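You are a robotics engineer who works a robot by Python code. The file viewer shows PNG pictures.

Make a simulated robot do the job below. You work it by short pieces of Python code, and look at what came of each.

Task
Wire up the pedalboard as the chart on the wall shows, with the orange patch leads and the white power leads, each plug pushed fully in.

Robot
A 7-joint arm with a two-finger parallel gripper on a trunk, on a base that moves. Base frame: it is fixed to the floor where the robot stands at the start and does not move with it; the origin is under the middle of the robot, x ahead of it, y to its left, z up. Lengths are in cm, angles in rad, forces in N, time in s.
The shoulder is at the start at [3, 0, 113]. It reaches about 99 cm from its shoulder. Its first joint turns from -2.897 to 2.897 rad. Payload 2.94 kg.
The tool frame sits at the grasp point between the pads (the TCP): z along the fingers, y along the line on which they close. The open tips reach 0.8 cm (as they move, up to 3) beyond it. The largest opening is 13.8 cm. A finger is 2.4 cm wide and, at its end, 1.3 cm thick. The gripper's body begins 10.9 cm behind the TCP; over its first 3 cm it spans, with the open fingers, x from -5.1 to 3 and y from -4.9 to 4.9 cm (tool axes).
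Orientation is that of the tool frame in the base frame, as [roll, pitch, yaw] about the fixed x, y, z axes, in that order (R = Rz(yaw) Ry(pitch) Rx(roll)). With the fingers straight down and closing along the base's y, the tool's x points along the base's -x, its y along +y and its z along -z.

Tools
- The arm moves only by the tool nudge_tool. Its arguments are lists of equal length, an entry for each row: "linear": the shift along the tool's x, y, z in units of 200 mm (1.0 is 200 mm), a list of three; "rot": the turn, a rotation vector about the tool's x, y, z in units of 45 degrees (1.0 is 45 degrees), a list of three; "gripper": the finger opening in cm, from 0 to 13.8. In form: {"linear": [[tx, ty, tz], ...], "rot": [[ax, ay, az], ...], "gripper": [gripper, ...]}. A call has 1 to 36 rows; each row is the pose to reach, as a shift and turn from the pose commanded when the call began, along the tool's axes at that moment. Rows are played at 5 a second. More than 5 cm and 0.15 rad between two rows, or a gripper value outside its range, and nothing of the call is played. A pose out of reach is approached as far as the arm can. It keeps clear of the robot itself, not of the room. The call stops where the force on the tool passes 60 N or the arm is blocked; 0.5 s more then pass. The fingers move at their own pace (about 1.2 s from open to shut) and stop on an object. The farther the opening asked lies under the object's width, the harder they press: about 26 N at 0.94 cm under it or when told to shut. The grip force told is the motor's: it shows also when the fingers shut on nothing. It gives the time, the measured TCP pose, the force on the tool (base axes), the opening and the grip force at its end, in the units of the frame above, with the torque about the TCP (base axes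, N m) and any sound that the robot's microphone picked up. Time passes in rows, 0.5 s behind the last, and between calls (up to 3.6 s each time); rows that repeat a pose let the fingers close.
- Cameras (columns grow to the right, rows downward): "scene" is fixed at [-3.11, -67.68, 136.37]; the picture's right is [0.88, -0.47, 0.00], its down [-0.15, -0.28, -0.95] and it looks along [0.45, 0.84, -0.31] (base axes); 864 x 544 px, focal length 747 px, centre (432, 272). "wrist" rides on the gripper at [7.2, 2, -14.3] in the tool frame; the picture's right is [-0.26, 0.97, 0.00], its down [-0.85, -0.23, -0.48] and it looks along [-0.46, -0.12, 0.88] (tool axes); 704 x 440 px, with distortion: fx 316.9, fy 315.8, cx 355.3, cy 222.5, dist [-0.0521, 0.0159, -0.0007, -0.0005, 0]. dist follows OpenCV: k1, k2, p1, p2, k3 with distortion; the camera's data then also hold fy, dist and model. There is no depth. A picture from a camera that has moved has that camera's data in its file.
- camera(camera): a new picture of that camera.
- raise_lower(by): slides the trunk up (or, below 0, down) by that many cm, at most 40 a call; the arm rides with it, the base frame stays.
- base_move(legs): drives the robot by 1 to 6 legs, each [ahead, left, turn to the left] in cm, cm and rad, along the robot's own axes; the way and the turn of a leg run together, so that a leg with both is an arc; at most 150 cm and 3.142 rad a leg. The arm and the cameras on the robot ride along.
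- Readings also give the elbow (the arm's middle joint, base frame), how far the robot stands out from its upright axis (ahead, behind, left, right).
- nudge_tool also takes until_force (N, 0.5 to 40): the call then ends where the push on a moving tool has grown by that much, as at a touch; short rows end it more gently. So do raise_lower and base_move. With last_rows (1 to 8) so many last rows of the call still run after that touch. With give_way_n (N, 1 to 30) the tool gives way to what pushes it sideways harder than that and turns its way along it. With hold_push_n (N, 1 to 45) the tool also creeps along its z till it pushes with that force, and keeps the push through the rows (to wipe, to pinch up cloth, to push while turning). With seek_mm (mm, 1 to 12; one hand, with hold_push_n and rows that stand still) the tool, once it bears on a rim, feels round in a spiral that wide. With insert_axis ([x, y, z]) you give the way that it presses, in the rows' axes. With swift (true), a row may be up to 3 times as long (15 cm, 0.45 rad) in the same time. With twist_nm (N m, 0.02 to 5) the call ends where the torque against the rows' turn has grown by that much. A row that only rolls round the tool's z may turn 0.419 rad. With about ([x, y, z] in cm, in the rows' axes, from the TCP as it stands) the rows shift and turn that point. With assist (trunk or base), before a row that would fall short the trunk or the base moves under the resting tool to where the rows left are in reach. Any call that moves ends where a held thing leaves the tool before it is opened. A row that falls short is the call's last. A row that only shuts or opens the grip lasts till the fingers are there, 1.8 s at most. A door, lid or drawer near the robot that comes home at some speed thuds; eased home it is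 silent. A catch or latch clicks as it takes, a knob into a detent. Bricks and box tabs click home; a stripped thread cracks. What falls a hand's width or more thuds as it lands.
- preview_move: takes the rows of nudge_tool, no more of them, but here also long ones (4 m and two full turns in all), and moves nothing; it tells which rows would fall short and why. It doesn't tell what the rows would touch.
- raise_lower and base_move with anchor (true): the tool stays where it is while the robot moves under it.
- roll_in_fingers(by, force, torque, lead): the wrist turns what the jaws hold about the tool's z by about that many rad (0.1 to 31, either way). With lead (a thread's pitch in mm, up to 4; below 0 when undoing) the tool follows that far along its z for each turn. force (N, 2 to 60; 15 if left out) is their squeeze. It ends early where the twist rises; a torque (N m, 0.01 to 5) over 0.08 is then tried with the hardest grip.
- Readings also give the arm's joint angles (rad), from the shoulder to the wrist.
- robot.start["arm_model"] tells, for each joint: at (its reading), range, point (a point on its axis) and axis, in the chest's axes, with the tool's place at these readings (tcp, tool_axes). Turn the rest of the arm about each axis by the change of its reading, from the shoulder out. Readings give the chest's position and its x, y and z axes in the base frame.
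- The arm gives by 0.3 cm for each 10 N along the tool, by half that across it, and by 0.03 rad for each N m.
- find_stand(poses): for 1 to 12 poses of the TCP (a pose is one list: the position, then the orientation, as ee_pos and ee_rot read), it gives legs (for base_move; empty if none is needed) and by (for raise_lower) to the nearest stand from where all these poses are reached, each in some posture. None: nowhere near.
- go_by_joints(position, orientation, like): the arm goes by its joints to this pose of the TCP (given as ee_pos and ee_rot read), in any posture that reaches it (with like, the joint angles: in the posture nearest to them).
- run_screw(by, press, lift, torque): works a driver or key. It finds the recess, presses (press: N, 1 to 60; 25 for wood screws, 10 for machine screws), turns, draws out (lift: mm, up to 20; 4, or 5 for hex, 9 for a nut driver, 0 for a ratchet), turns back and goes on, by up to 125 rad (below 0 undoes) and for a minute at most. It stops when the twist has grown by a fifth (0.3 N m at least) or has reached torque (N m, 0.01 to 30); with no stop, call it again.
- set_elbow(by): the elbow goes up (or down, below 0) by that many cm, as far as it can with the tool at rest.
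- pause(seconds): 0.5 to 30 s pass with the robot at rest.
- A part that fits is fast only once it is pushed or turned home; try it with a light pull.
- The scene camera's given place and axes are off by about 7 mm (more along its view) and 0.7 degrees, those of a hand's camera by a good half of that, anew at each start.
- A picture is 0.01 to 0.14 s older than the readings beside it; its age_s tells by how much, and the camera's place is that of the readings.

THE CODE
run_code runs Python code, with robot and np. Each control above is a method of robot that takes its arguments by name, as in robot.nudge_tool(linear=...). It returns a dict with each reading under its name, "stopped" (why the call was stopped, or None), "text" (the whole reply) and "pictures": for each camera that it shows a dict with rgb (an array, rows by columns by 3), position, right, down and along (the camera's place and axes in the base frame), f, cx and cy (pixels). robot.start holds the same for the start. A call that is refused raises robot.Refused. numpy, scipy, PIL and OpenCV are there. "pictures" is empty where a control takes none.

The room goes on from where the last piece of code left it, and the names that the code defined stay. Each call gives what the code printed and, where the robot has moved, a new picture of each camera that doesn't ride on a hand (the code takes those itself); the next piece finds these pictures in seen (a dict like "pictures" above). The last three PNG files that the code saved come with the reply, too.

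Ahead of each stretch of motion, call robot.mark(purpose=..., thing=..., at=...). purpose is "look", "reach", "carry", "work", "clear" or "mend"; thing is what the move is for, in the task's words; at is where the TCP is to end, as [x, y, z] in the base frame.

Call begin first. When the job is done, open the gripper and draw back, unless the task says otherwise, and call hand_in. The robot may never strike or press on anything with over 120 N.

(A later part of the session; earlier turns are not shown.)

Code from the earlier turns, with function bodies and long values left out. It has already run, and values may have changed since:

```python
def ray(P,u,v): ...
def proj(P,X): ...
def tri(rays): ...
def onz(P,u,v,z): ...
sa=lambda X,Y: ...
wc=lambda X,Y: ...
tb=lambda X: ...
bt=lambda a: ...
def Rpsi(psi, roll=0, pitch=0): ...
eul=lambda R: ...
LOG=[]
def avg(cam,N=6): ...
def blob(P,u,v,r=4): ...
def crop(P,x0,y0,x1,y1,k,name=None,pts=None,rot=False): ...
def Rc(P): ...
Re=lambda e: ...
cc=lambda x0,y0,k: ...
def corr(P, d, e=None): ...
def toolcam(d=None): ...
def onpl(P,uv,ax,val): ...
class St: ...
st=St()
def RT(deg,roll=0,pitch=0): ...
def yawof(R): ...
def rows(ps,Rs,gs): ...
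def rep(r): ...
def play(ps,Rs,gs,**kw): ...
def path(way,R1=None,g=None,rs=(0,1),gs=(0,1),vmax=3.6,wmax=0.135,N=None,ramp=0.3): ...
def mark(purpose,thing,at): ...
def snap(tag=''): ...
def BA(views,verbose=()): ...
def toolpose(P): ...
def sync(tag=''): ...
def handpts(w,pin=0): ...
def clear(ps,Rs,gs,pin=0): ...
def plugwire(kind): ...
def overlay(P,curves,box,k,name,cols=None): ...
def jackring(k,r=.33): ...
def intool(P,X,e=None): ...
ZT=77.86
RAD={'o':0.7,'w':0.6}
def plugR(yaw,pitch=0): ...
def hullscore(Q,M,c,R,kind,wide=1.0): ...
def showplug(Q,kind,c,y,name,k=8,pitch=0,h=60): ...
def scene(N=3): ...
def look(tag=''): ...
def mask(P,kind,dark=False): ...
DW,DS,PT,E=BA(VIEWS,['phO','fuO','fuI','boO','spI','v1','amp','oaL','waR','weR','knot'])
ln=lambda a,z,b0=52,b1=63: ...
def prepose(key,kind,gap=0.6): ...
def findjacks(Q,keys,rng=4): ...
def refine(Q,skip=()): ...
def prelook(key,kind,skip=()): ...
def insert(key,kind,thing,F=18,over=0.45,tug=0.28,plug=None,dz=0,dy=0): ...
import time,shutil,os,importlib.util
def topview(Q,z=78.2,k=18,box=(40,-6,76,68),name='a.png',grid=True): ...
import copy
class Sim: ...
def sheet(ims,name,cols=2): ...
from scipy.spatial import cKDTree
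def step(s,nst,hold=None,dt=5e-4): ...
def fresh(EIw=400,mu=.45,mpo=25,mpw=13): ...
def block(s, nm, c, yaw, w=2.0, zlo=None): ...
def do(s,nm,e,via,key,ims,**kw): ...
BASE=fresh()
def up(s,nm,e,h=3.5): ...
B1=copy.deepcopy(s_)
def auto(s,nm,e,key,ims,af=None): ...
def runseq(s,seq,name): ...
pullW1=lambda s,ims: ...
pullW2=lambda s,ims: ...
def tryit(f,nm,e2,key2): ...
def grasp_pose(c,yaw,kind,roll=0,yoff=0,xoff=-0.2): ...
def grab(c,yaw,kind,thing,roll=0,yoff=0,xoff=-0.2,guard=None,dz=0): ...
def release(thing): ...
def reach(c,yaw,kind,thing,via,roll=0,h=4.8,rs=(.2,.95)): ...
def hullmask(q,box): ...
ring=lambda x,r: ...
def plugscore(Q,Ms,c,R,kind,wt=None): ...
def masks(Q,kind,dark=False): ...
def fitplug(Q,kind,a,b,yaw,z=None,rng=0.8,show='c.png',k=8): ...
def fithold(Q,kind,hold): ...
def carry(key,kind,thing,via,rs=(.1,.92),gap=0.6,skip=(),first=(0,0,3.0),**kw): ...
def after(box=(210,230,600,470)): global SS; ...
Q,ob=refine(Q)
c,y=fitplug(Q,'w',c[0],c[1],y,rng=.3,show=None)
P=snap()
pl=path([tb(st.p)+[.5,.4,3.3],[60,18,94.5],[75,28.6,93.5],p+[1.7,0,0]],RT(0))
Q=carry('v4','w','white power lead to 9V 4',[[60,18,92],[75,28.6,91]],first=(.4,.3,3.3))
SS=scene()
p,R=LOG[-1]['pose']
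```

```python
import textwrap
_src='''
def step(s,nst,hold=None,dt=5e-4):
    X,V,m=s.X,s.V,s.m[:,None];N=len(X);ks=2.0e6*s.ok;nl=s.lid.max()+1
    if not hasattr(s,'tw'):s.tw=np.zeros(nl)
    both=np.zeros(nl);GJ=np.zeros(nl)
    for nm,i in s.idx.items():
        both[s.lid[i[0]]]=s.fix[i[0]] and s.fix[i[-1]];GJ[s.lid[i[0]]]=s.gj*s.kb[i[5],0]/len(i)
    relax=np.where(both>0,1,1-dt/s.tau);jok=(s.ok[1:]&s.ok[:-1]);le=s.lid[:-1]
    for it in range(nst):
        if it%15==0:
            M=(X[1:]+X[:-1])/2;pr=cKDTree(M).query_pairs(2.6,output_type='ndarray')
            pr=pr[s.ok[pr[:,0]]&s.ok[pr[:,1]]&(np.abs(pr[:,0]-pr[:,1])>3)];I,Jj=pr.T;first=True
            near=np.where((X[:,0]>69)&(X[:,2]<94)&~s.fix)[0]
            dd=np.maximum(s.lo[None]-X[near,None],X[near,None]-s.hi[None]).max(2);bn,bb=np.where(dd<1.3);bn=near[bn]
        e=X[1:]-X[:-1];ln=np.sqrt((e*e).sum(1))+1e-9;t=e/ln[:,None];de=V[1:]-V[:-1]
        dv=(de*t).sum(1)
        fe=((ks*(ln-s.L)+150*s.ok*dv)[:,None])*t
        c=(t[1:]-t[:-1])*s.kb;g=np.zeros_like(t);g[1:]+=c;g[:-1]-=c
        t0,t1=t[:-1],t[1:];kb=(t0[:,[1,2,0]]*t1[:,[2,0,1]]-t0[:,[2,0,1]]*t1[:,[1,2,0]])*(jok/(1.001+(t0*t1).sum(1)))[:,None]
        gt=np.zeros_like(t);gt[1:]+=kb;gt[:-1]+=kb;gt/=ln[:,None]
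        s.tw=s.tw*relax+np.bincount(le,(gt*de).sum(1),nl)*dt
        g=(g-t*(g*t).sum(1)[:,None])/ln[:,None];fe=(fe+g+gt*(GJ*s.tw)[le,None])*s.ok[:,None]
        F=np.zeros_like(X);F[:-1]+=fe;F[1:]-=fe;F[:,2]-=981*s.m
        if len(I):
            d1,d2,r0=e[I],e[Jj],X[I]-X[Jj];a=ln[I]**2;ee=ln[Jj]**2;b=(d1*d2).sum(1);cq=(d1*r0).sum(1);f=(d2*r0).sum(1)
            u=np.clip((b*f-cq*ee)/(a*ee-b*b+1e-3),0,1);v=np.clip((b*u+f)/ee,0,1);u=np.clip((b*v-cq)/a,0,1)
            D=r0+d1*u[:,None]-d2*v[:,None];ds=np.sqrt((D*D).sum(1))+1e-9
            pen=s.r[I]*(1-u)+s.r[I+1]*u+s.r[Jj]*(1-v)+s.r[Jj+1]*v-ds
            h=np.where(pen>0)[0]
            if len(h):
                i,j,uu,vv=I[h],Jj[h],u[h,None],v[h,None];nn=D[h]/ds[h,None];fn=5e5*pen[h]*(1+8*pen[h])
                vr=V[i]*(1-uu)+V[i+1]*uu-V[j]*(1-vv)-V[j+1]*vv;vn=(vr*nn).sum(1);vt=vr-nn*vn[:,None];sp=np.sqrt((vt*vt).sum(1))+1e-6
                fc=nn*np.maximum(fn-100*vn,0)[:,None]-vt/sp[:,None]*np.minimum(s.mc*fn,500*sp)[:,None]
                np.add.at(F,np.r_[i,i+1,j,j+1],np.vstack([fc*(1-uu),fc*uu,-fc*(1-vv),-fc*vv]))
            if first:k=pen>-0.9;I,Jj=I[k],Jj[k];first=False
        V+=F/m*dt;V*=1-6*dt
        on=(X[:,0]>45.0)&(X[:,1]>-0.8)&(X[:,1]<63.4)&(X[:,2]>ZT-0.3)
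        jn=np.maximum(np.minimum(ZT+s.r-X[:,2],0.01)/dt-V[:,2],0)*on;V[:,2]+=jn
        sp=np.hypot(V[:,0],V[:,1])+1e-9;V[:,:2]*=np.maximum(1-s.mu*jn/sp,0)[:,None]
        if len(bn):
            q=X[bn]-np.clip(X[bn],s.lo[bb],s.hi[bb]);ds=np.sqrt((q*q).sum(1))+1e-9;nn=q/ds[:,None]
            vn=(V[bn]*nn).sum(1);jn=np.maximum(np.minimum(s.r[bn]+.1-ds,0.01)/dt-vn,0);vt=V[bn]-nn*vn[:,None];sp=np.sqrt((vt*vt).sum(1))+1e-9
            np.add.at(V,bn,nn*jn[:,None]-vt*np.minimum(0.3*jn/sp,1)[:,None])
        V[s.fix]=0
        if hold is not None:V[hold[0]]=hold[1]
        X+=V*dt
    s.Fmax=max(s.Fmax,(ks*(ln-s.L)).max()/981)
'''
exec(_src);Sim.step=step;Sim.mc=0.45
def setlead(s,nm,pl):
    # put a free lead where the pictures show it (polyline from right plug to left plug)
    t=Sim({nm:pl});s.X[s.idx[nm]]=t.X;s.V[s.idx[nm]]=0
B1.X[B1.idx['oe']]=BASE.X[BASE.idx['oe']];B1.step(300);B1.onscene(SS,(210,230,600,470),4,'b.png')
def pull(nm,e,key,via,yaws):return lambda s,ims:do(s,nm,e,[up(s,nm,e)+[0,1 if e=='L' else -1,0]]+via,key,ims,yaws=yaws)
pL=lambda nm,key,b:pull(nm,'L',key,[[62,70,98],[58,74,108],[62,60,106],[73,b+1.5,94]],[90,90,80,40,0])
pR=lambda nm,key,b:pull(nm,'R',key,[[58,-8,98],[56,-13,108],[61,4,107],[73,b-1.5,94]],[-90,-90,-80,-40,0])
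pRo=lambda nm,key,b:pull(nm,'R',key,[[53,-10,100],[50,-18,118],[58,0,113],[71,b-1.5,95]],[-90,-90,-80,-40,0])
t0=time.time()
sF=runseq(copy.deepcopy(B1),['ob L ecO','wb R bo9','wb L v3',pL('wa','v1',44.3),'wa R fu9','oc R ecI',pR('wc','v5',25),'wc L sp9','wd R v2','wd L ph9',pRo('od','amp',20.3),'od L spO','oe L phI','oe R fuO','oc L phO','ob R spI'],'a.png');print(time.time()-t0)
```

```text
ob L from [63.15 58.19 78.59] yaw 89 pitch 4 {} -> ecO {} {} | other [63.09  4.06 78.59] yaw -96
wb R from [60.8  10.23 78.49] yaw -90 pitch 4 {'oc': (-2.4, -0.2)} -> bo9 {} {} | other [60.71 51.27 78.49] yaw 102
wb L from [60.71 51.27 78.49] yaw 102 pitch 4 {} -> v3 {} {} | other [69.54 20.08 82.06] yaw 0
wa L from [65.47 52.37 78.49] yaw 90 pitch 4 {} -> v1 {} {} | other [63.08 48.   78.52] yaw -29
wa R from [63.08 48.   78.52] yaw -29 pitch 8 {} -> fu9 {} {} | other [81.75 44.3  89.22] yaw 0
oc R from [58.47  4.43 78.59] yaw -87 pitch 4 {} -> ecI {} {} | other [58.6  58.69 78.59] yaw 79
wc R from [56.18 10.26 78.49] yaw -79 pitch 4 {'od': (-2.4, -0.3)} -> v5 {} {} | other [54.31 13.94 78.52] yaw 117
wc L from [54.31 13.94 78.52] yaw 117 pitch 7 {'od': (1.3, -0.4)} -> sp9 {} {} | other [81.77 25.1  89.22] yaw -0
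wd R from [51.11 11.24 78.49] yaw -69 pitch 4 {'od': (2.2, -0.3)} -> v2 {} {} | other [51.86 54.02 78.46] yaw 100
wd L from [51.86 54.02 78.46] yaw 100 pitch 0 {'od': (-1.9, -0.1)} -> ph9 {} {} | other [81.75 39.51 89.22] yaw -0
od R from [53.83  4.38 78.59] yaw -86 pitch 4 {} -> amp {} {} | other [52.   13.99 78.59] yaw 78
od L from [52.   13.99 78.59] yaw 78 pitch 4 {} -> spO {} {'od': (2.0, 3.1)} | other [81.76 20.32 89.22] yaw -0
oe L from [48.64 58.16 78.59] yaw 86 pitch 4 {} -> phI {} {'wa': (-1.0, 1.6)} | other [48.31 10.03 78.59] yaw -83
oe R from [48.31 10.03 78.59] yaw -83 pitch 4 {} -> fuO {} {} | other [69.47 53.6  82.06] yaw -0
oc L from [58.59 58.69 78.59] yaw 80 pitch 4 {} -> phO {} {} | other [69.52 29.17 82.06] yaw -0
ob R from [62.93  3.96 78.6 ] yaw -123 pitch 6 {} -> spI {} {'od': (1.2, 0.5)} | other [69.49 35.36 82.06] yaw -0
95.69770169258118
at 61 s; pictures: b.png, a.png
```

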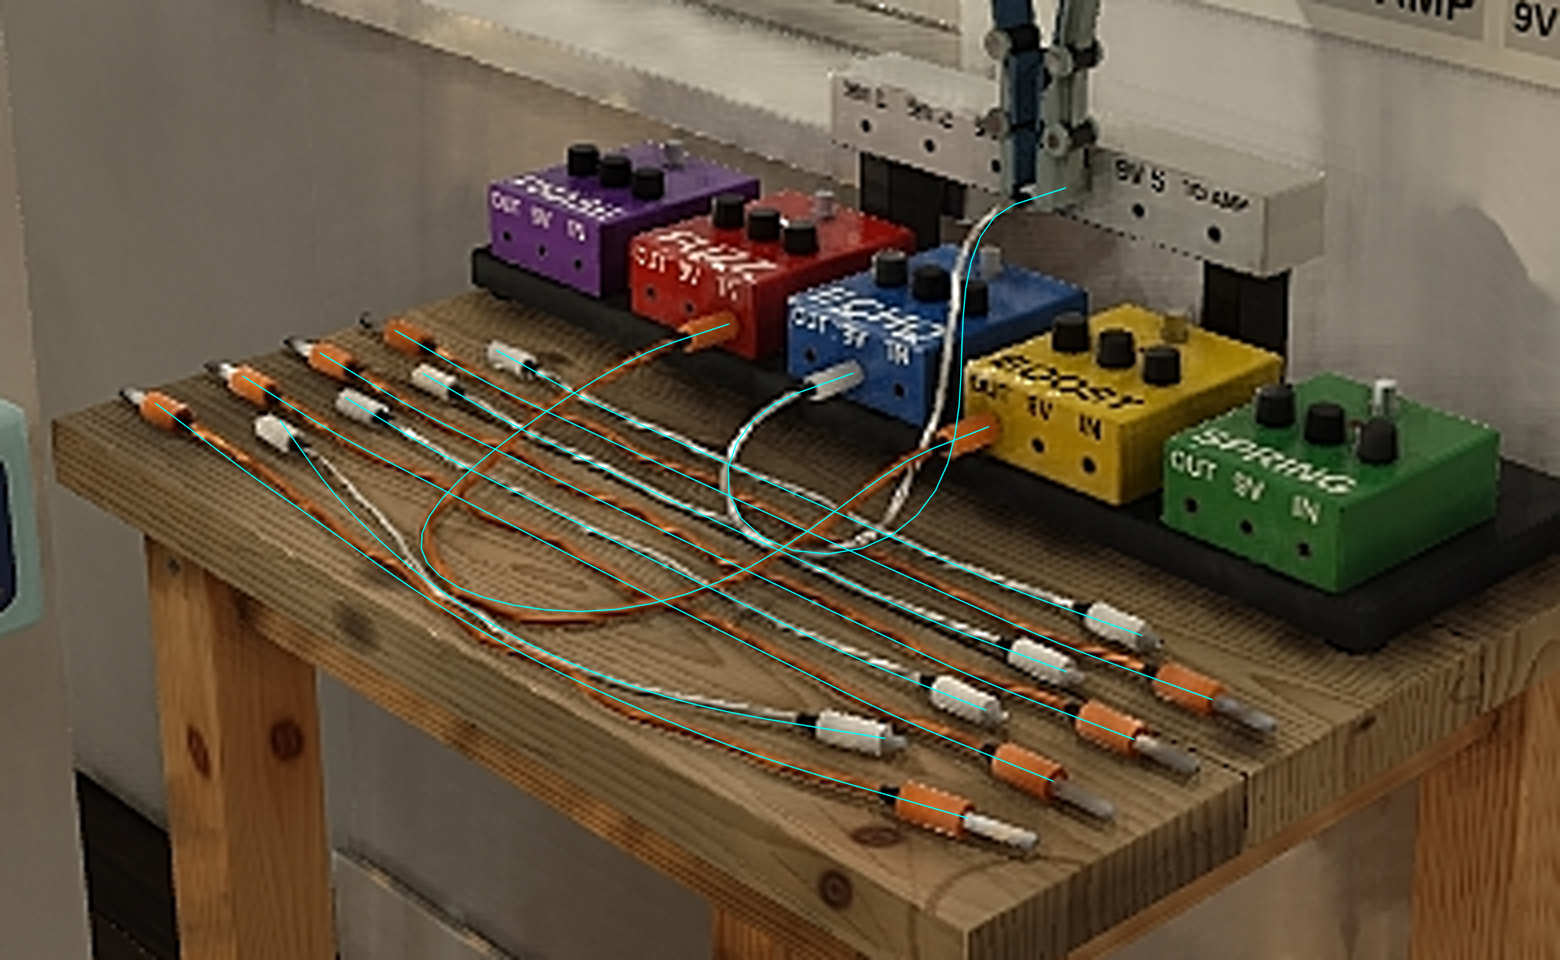

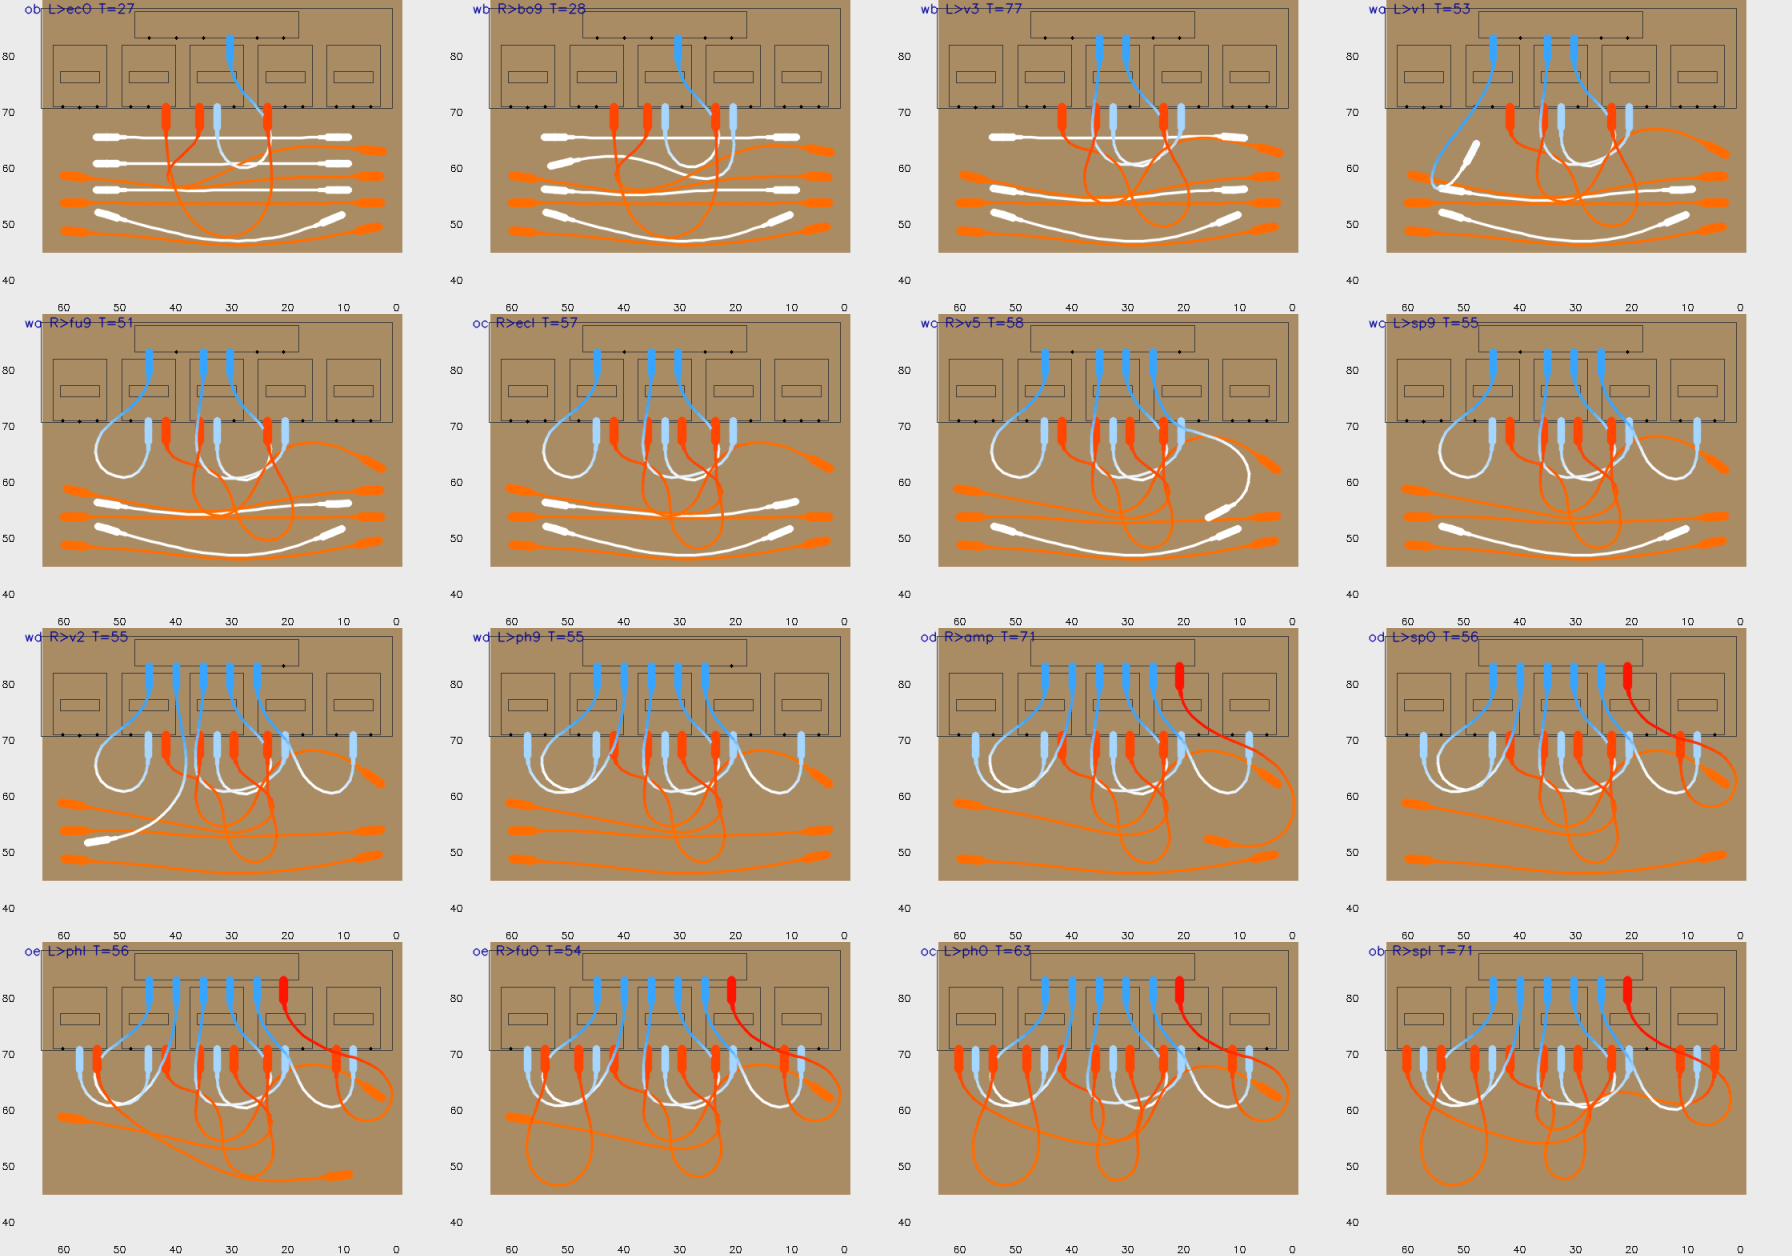

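```python
t0=time.time()
s1=runseq(copy.deepcopy(B1),['ob L ecO','wb R bo9','wb L v3',pL('wa','v2',39.5),'wa R ph9'],'b.png')
sG=runseq(copy.deepcopy(s1),['oc R ecI','wd L fu9','wd R v1','wc L v5','wc R sp9','od R spO','od L amp','oe L phI','oe R fuO','oc L phO','ob R spI'],'a.png');print(time.time()-t0)
sG.onscene(SS,(210,230,600,470),4,'c.png')
```

```text
ob L from [63.15 58.19 78.59] yaw 89 pitch 4 {} -> ecO {} {} | other [63.09  4.06 78.59] yaw -96
wb R from [60.8  10.23 78.49] yaw -90 pitch 4 {'oc': (-2.4, -0.2)} -> bo9 {} {} | other [60.71 51.27 78.49] yaw 102
wb L from [60.71 51.27 78.49] yaw 102 pitch 4 {} -> v3 {} {} | other [69.54 20.08 82.06] yaw 0
wa L from [65.47 52.37 78.49] yaw 90 pitch 4 {} -> v2 {} {} | other [62.91 50.39 78.5 ] yaw 39
wa R from [62.91 50.39 78.5 ] yaw 39 pitch 5 {} -> ph9 {} {} | other [81.75 39.51 89.22] yaw -0
oc R from [58.47  4.43 78.59] yaw -87 pitch 4 {} -> ecI {} {} | other [58.6  58.7  78.59] yaw 78
wd L from [51.72 52.21 78.49] yaw 74 pitch 4 {'od': (-2.1, -0.3)} -> fu9 {} {} | other [49.12 14.84 78.49] yaw -77
wd R from [49.12 14.84 78.49] yaw -77 pitch 4 {'oe': (-1.7, -0.4)} -> v1 {} {} | other [69.47 44.49 82.06] yaw 0
wc L from [56.12 52.21 78.49] yaw 83 pitch 4 {'oc': (-1.2, -0.3), 'od': (2.4, -0.2)} -> v5 {} {} | other [54.39 14.92 78.46] yaw -88
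wc R from [54.39 14.92 78.46] yaw -88 pitch 1 {'od': (-0.7, -0.4)} -> sp9 {} {} | other [81.77 25.1  89.22] yaw 0
od R from [53.8   4.38 78.59] yaw -90 pitch 4 {} -> spO {'wc': (-1.6, -0.3)} {} | other [53.78 56.71 78.59] yaw 87
od L from [53.78 56.71 78.59] yaw 87 pitch 4 {} -> amp {} {} | other [69.56 10.98 82.06] yaw -0
oe L from [48.64 58.16 78.59] yaw 86 pitch 4 {} -> phI {} {} | other [48.67  8.87 78.59] yaw -93
oe R from [48.67  8.87 78.59] yaw -93 pitch 4 {} -> fuO {} {} | other [69.47 53.6  82.06] yaw 0
oc L from [58.49 58.08 78.59] yaw 78 pitch 4 {} -> phO {} {} | other [69.52 29.17 82.06] yaw -0
ob R from [62.97  3.94 78.59] yaw -117 pitch 5 {} -> spI {} {} | other [69.49 35.36 82.06] yaw -0
125.21784520149231
at 61 s; pictures: b.png, a.png, c.png
```

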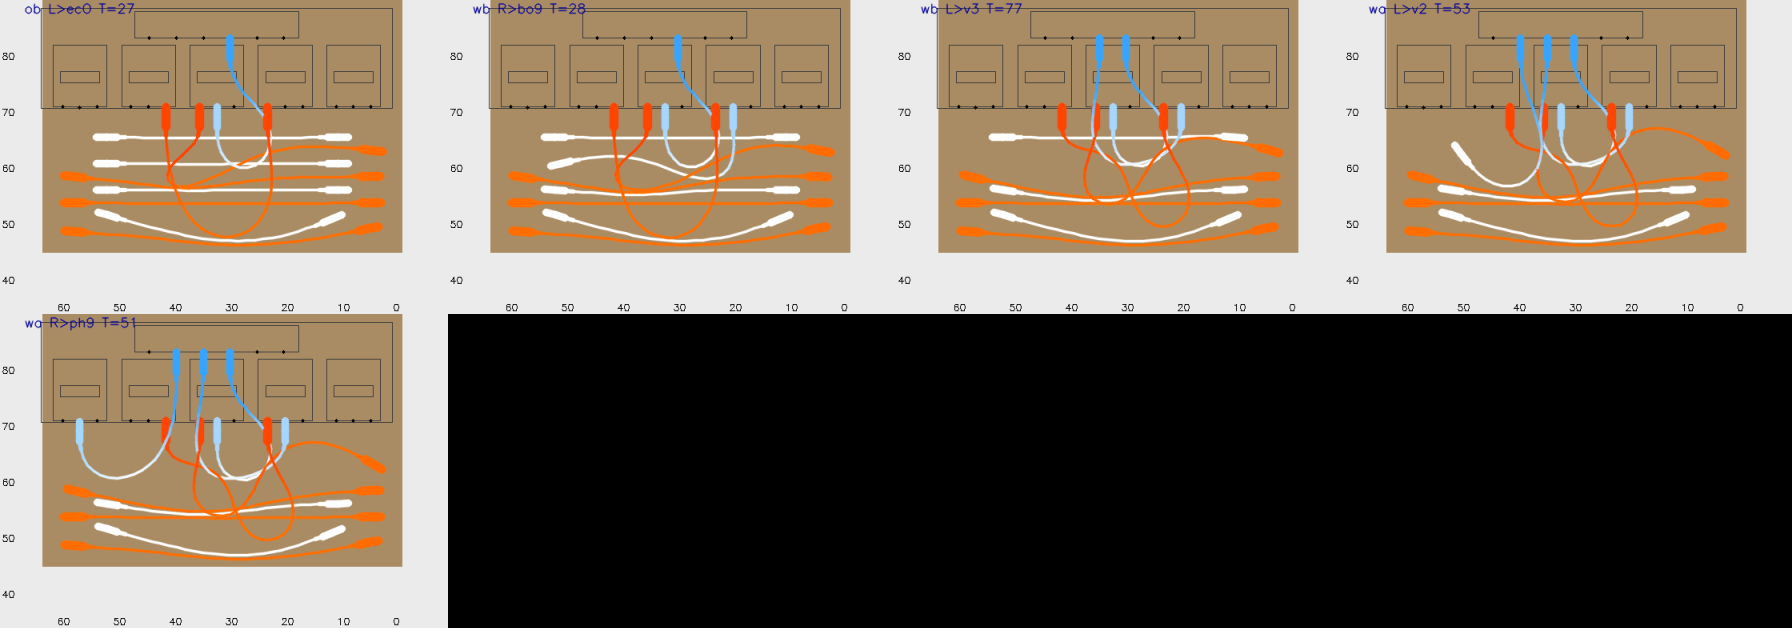

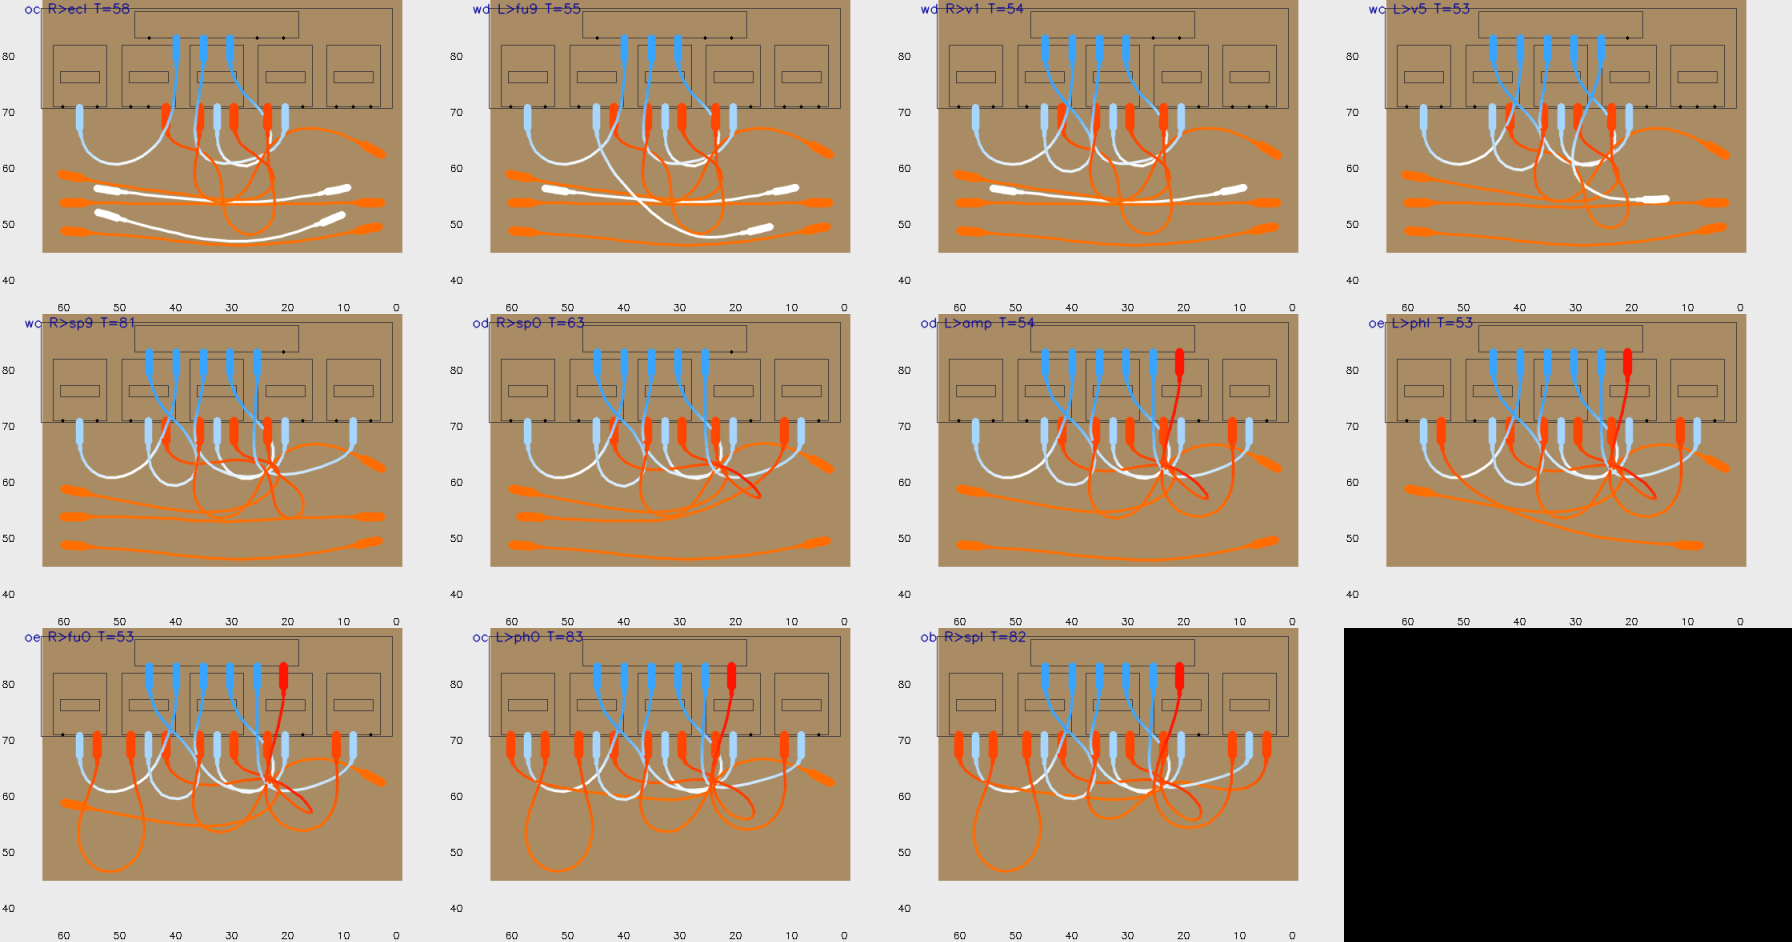

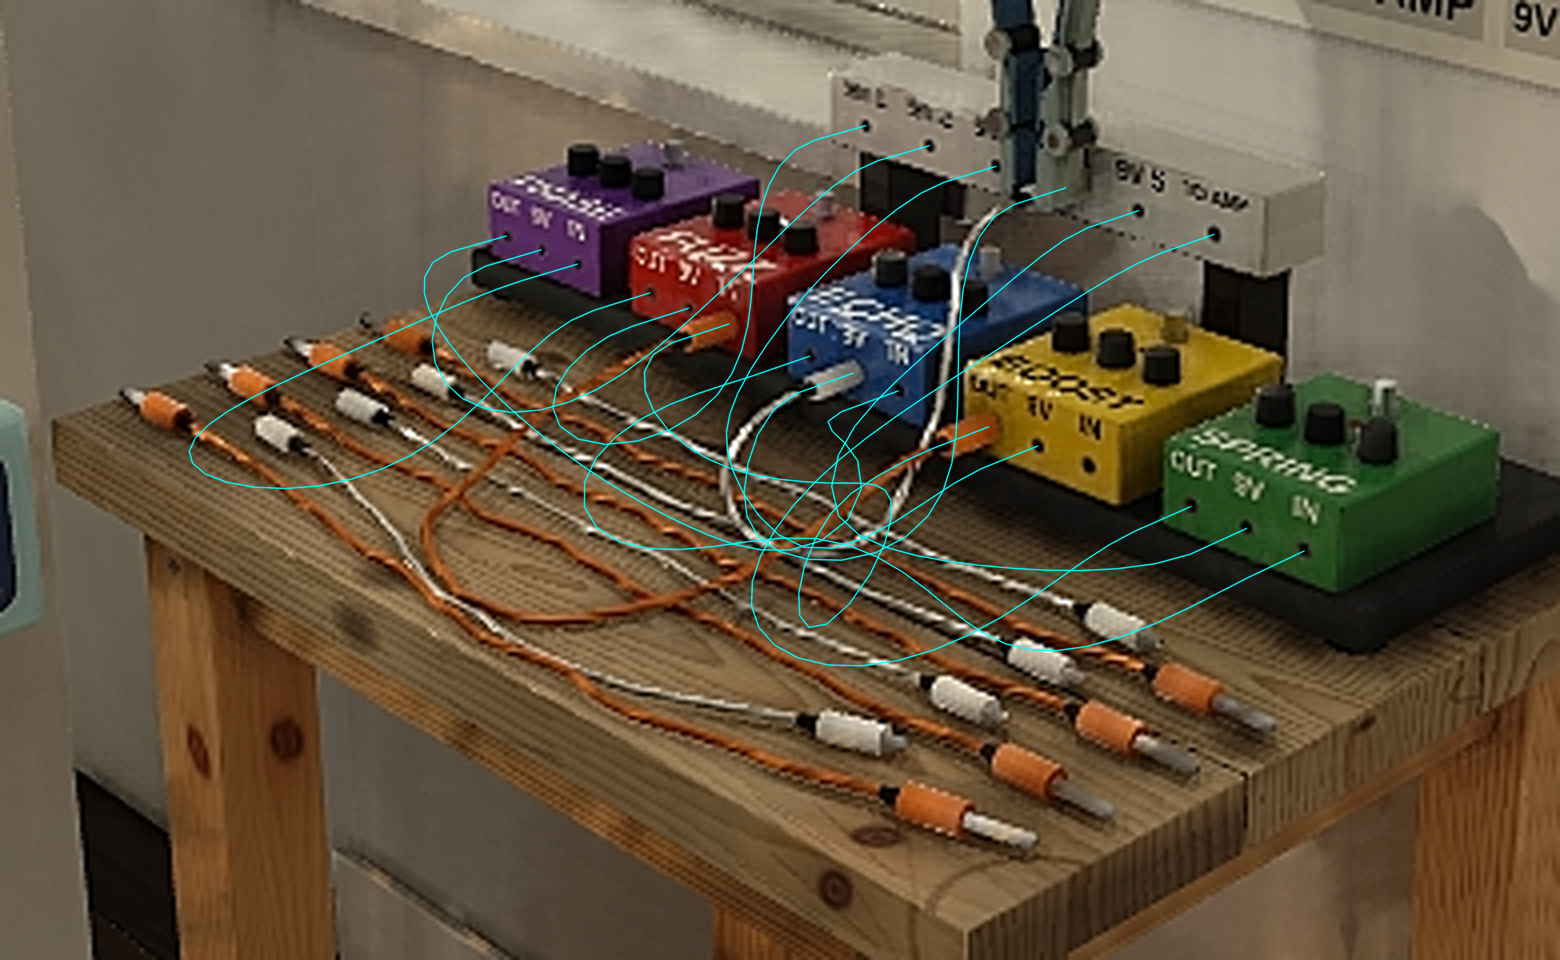

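```python
SIM=copy.deepcopy(B1)
release('white plug in 9V 4')
c0=tb(PT['obL']);c0[2]=78.56
Q=reach(c0,90,'o','orange patch lead, left plug',[[76,36,95],[66,52,92]])
Q,ob=refine(Q);c,y=fitplug(Q,'o',c0[0],c0[1],90)
```

```text
t 61.5 tcp [81.25 29.96 91.76] yaw -0.2 lean [-0.06  0.49] err [-0.13  0.06 -0.09] F [-0.11 -0.39  0.5 ] M [ 0.02 -0.01 -0.01] w 2.02 0.0  
   ["joints allow a turn about the tool's z of: [3.316, -3.316]"]
rows 19 clear {'pedals': 4.25, 'knobs': 2.36, 'bar': 0.18}
t 65.6 tcp [63.06 58.3  85.97] yaw 90.0 lean [0.21 0.29] err [-0.1   0.15  0.2 ] F [-0.01 -0.41 -0.5 ] M [-0.01 -0.03  0.03] w 2.02 0.0  
   ["joints allow a turn about the tool's z of: [4.712, -2.618]"]
cam-cmd [-0.02  0.28  0.11] ee-cmd [-0.1   0.15  0.2 ]
jacks {'phO': 0.1, 'ph9': 0.4, 'phI': 0.1, 'fuO': 0.2} shift [0.02 0.04 0.11]
plug [63.14 58.29 78.56] yaw 89.6 score 371
at 66 s; pictures: scene, b.png, c.png
```

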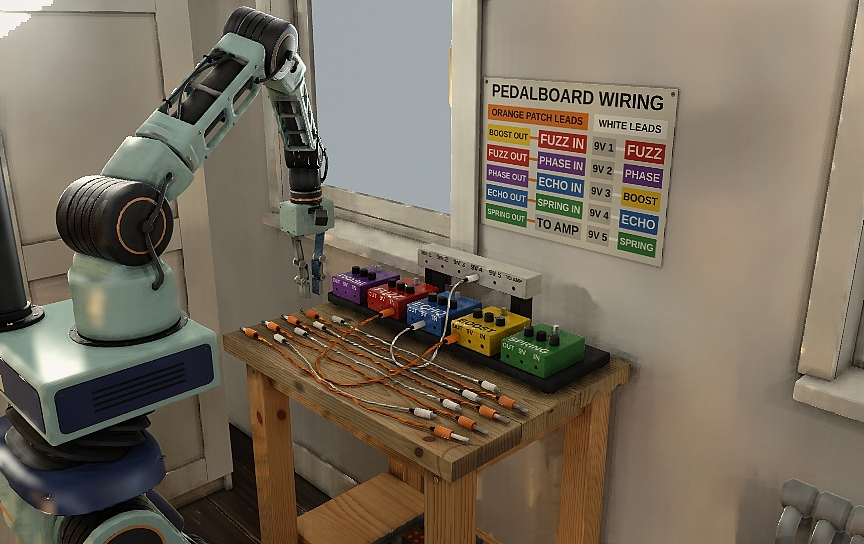

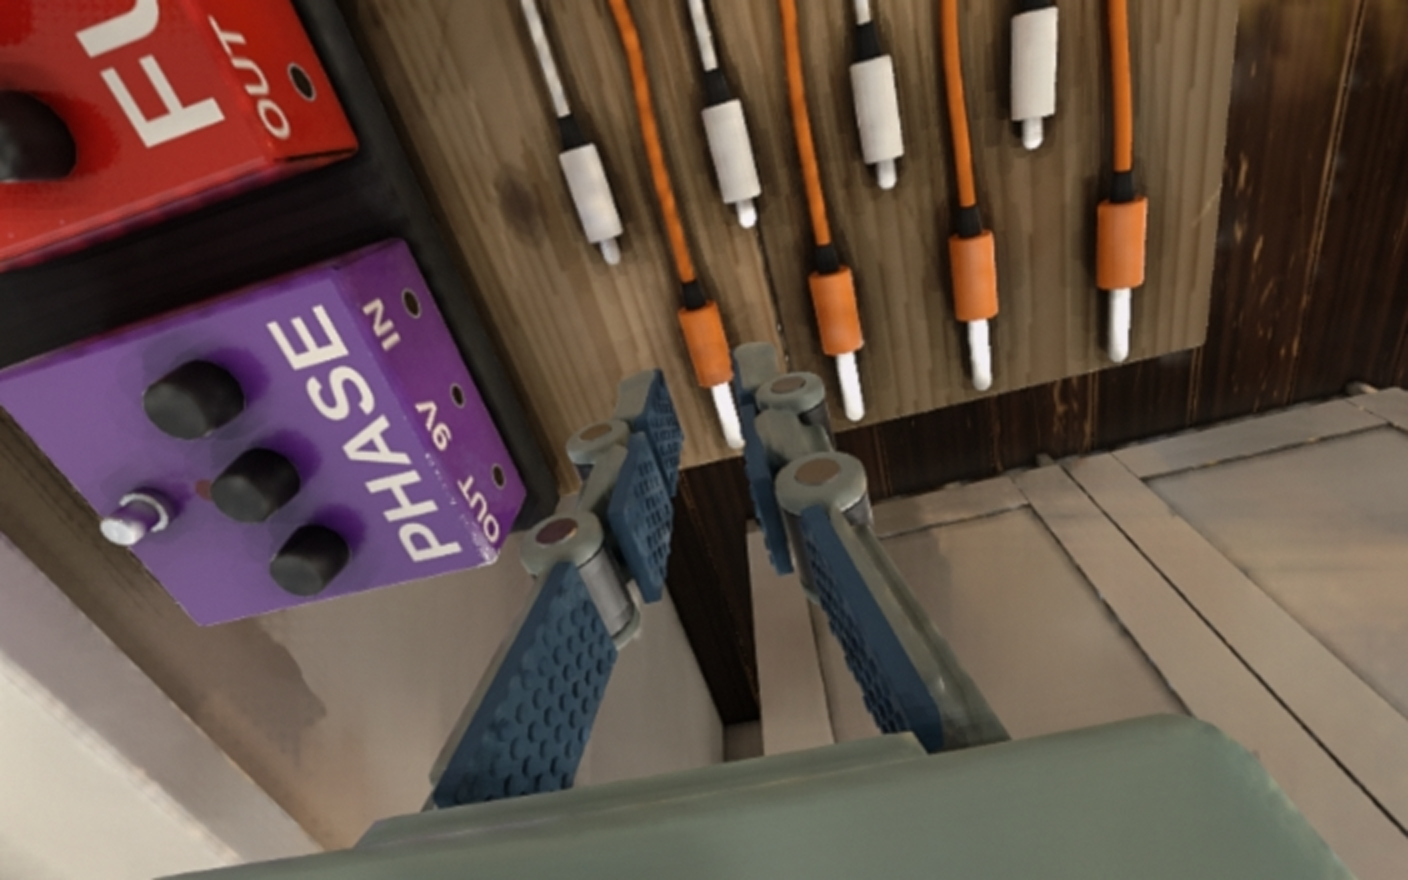

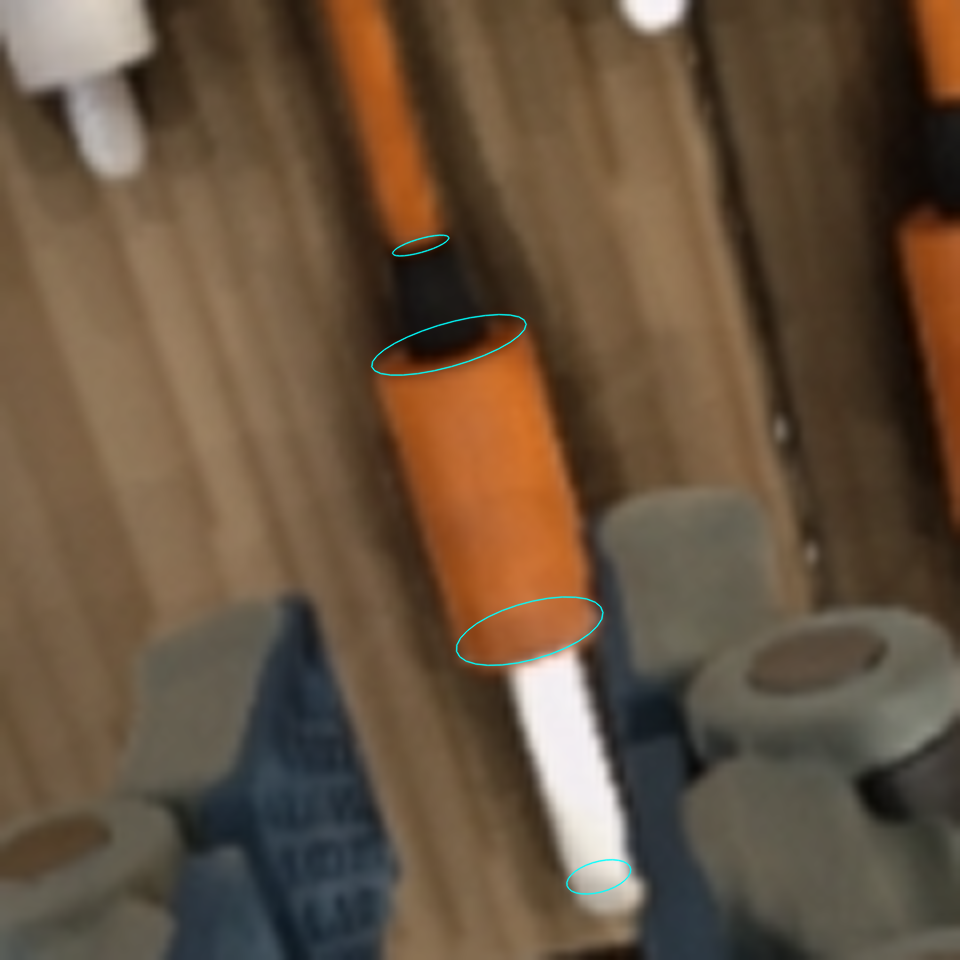

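```python
def resync(Q):
    tc=toolcam();R=Rc(Q)@Rc(tc).T;st.R=R;st.p=Q['position']-R@tc['position']
_refine=refine
def refine(Q,skip=()):
    Q,ob=_refine(Q,skip);resync(Q);return Q,ob
resync(Q)
def simdo(nm,e,via,key,**kw):
    ims=[];do(SIM,nm,e,via,key,ims,**kw);return ims[0]
def gripok(r,kind):return (not r['stopped']) and abs(r['grip_width']-2*RAD[kind])<0.12
r=grab(c,y,'o','orange patch lead, left plug')
if gripok(r,'o'):
    via=[[60,45.7,89],[62,36.5,87]]
    Q=carry('ecO','o','orange patch lead to ECHO OUT',via,first=(0,0,3.5));simdo('ob','L',[up(SIM,'ob','L')]+via,'ecO')
```

```text
rows 5 clear {'pedals': 4.47, 'knobs': 7.97, 'bar': 16.91}
t 68.1 tcp [63.2 58.  80.9] yaw 89.7 lean [-0.26  0.  ] err [ 0.06 -0.08 -0.07] F [0.27 0.24 0.3 ] M [ 0.02 -0.03 -0.01] w 1.42 23.1  
   ['mean force: [-0.11, -0.02, 0.1]', "joints allow a turn about the tool's z of: [4.712, -2.618]"]
rows 17 clear {'pedals': 0.41, 'knobs': 4.01, 'bar': 12.6}
t 71.9 tcp [65.61 35.18 84.44] yaw 0.2 lean [0.11 0.03] err [-0.08 -0.17 -0.03] F [-0.69 -0.64 -0.4 ] M [ 0.04  0.03 -0.01] w 1.37 22.9  
   ["joints allow a turn about the tool's z of: [3.665, -3.84]"]
cam-cmd [ 0.02 -0.07 -0.14] ee-cmd [-0.08 -0.17 -0.03]
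jacks {'phI': 0.2, 'fuO': 0.2, 'fu9': 0.3, 'bo9': 0.3, 'boI': 0.3} shift [ 0.01 -0.04 -0.04]
jack in tool [-5.21  0.11  2.31] hold [-0.2   0.    2.41] seen [-0.25 -0.    2.41]
ob L from [63.15 58.19 78.59] yaw 89 pitch 4 {} -> ecO {} {} | other [63.09  4.07 78.59] yaw -96
at 72 s; pictures: scene, c.png, b.png
```

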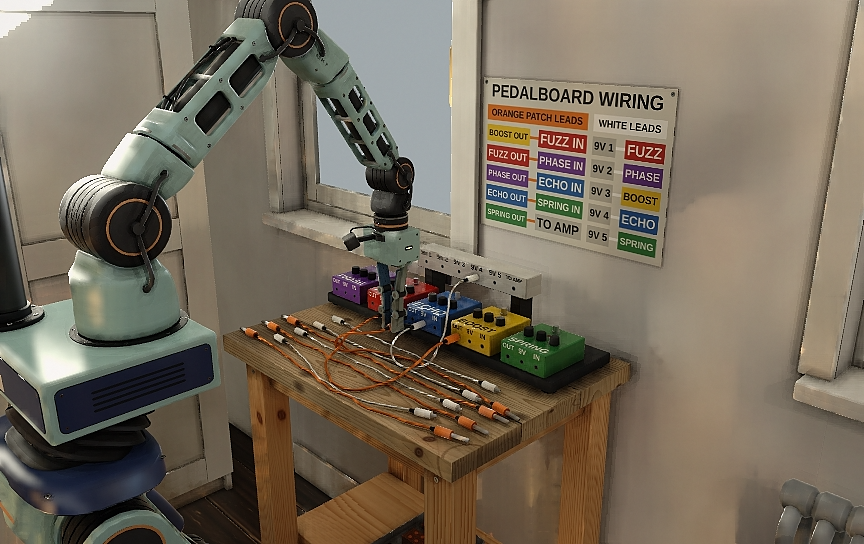

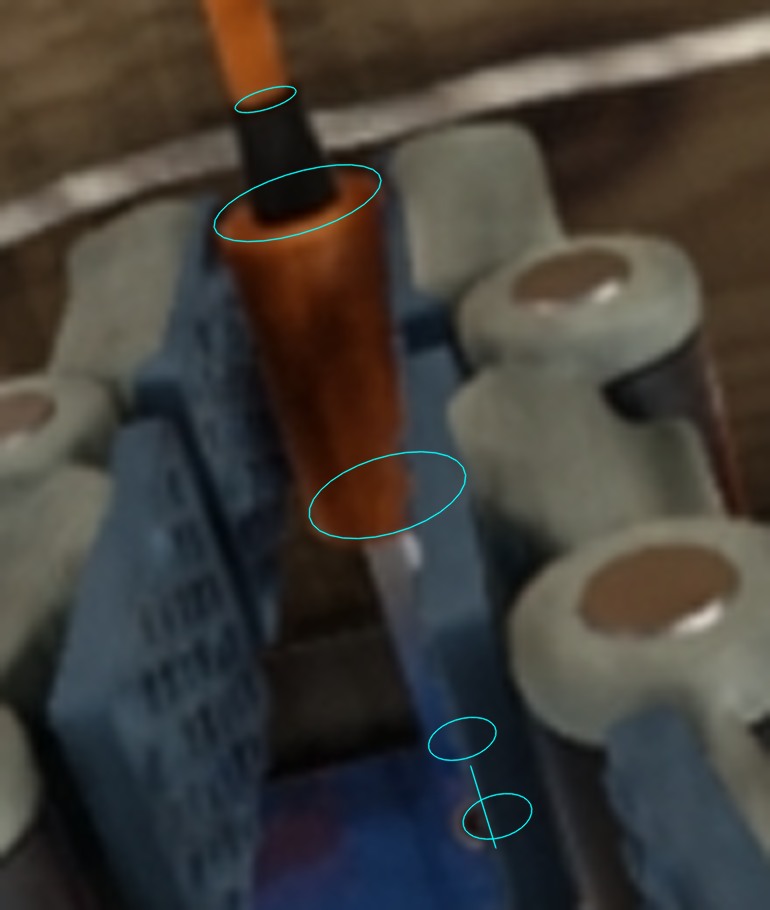

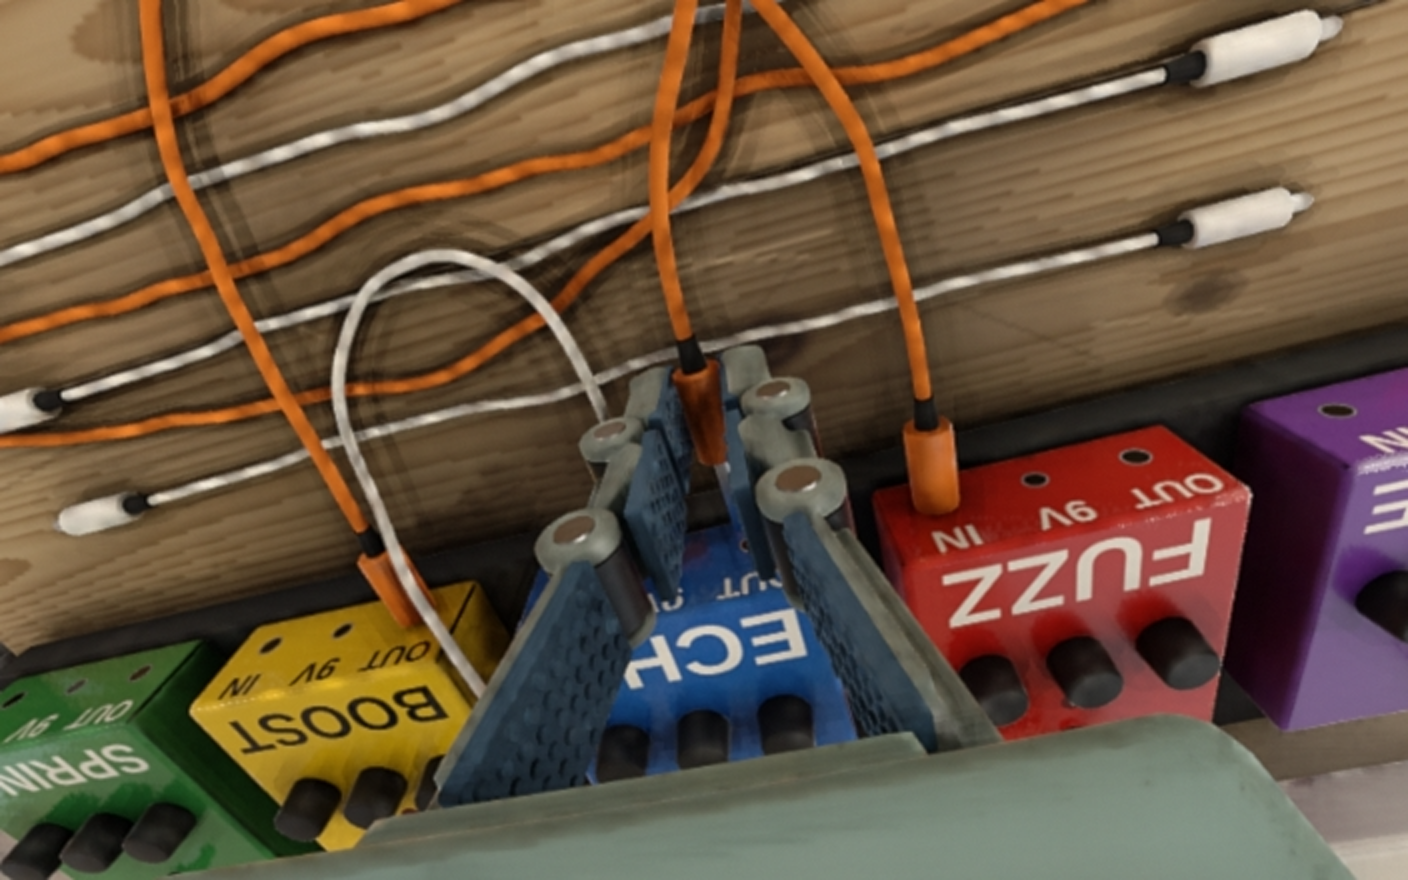

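```python
insert('ecO','o','orange plug into ECHO OUT',plug=[-0.23,0,2.36]);after();
```

```text
travel 3.58 gap 0.58 side [-0.    0.13  0.05]
t 74.3 tcp [69.22 35.5  84.52] yaw -0.3 lean [-0.75 -0.09] err [-0.49  0.14  0.1 ] F [-9.5   1.66  2.2 ] M [0.05 0.15 0.04] w 1.37 22.4  
   ["joints allow a turn about the tool's z of: [3.491, -3.84]", 'heard: snap']
past home by -0.04
t 75.0 tcp [69.21 35.49 84.47] yaw -0.2 lean [0.12 0.15] err [0.15 0.13 0.05] F [ 2.66  2.9  -1.1 ] M [ 0.09 -0.01  0.08] w 1.37 23.3  
   ["joints allow a turn about the tool's z of: [3.665, -3.84]"]
at 75 s; pictures: scene, c.png, a.png, b.png
```

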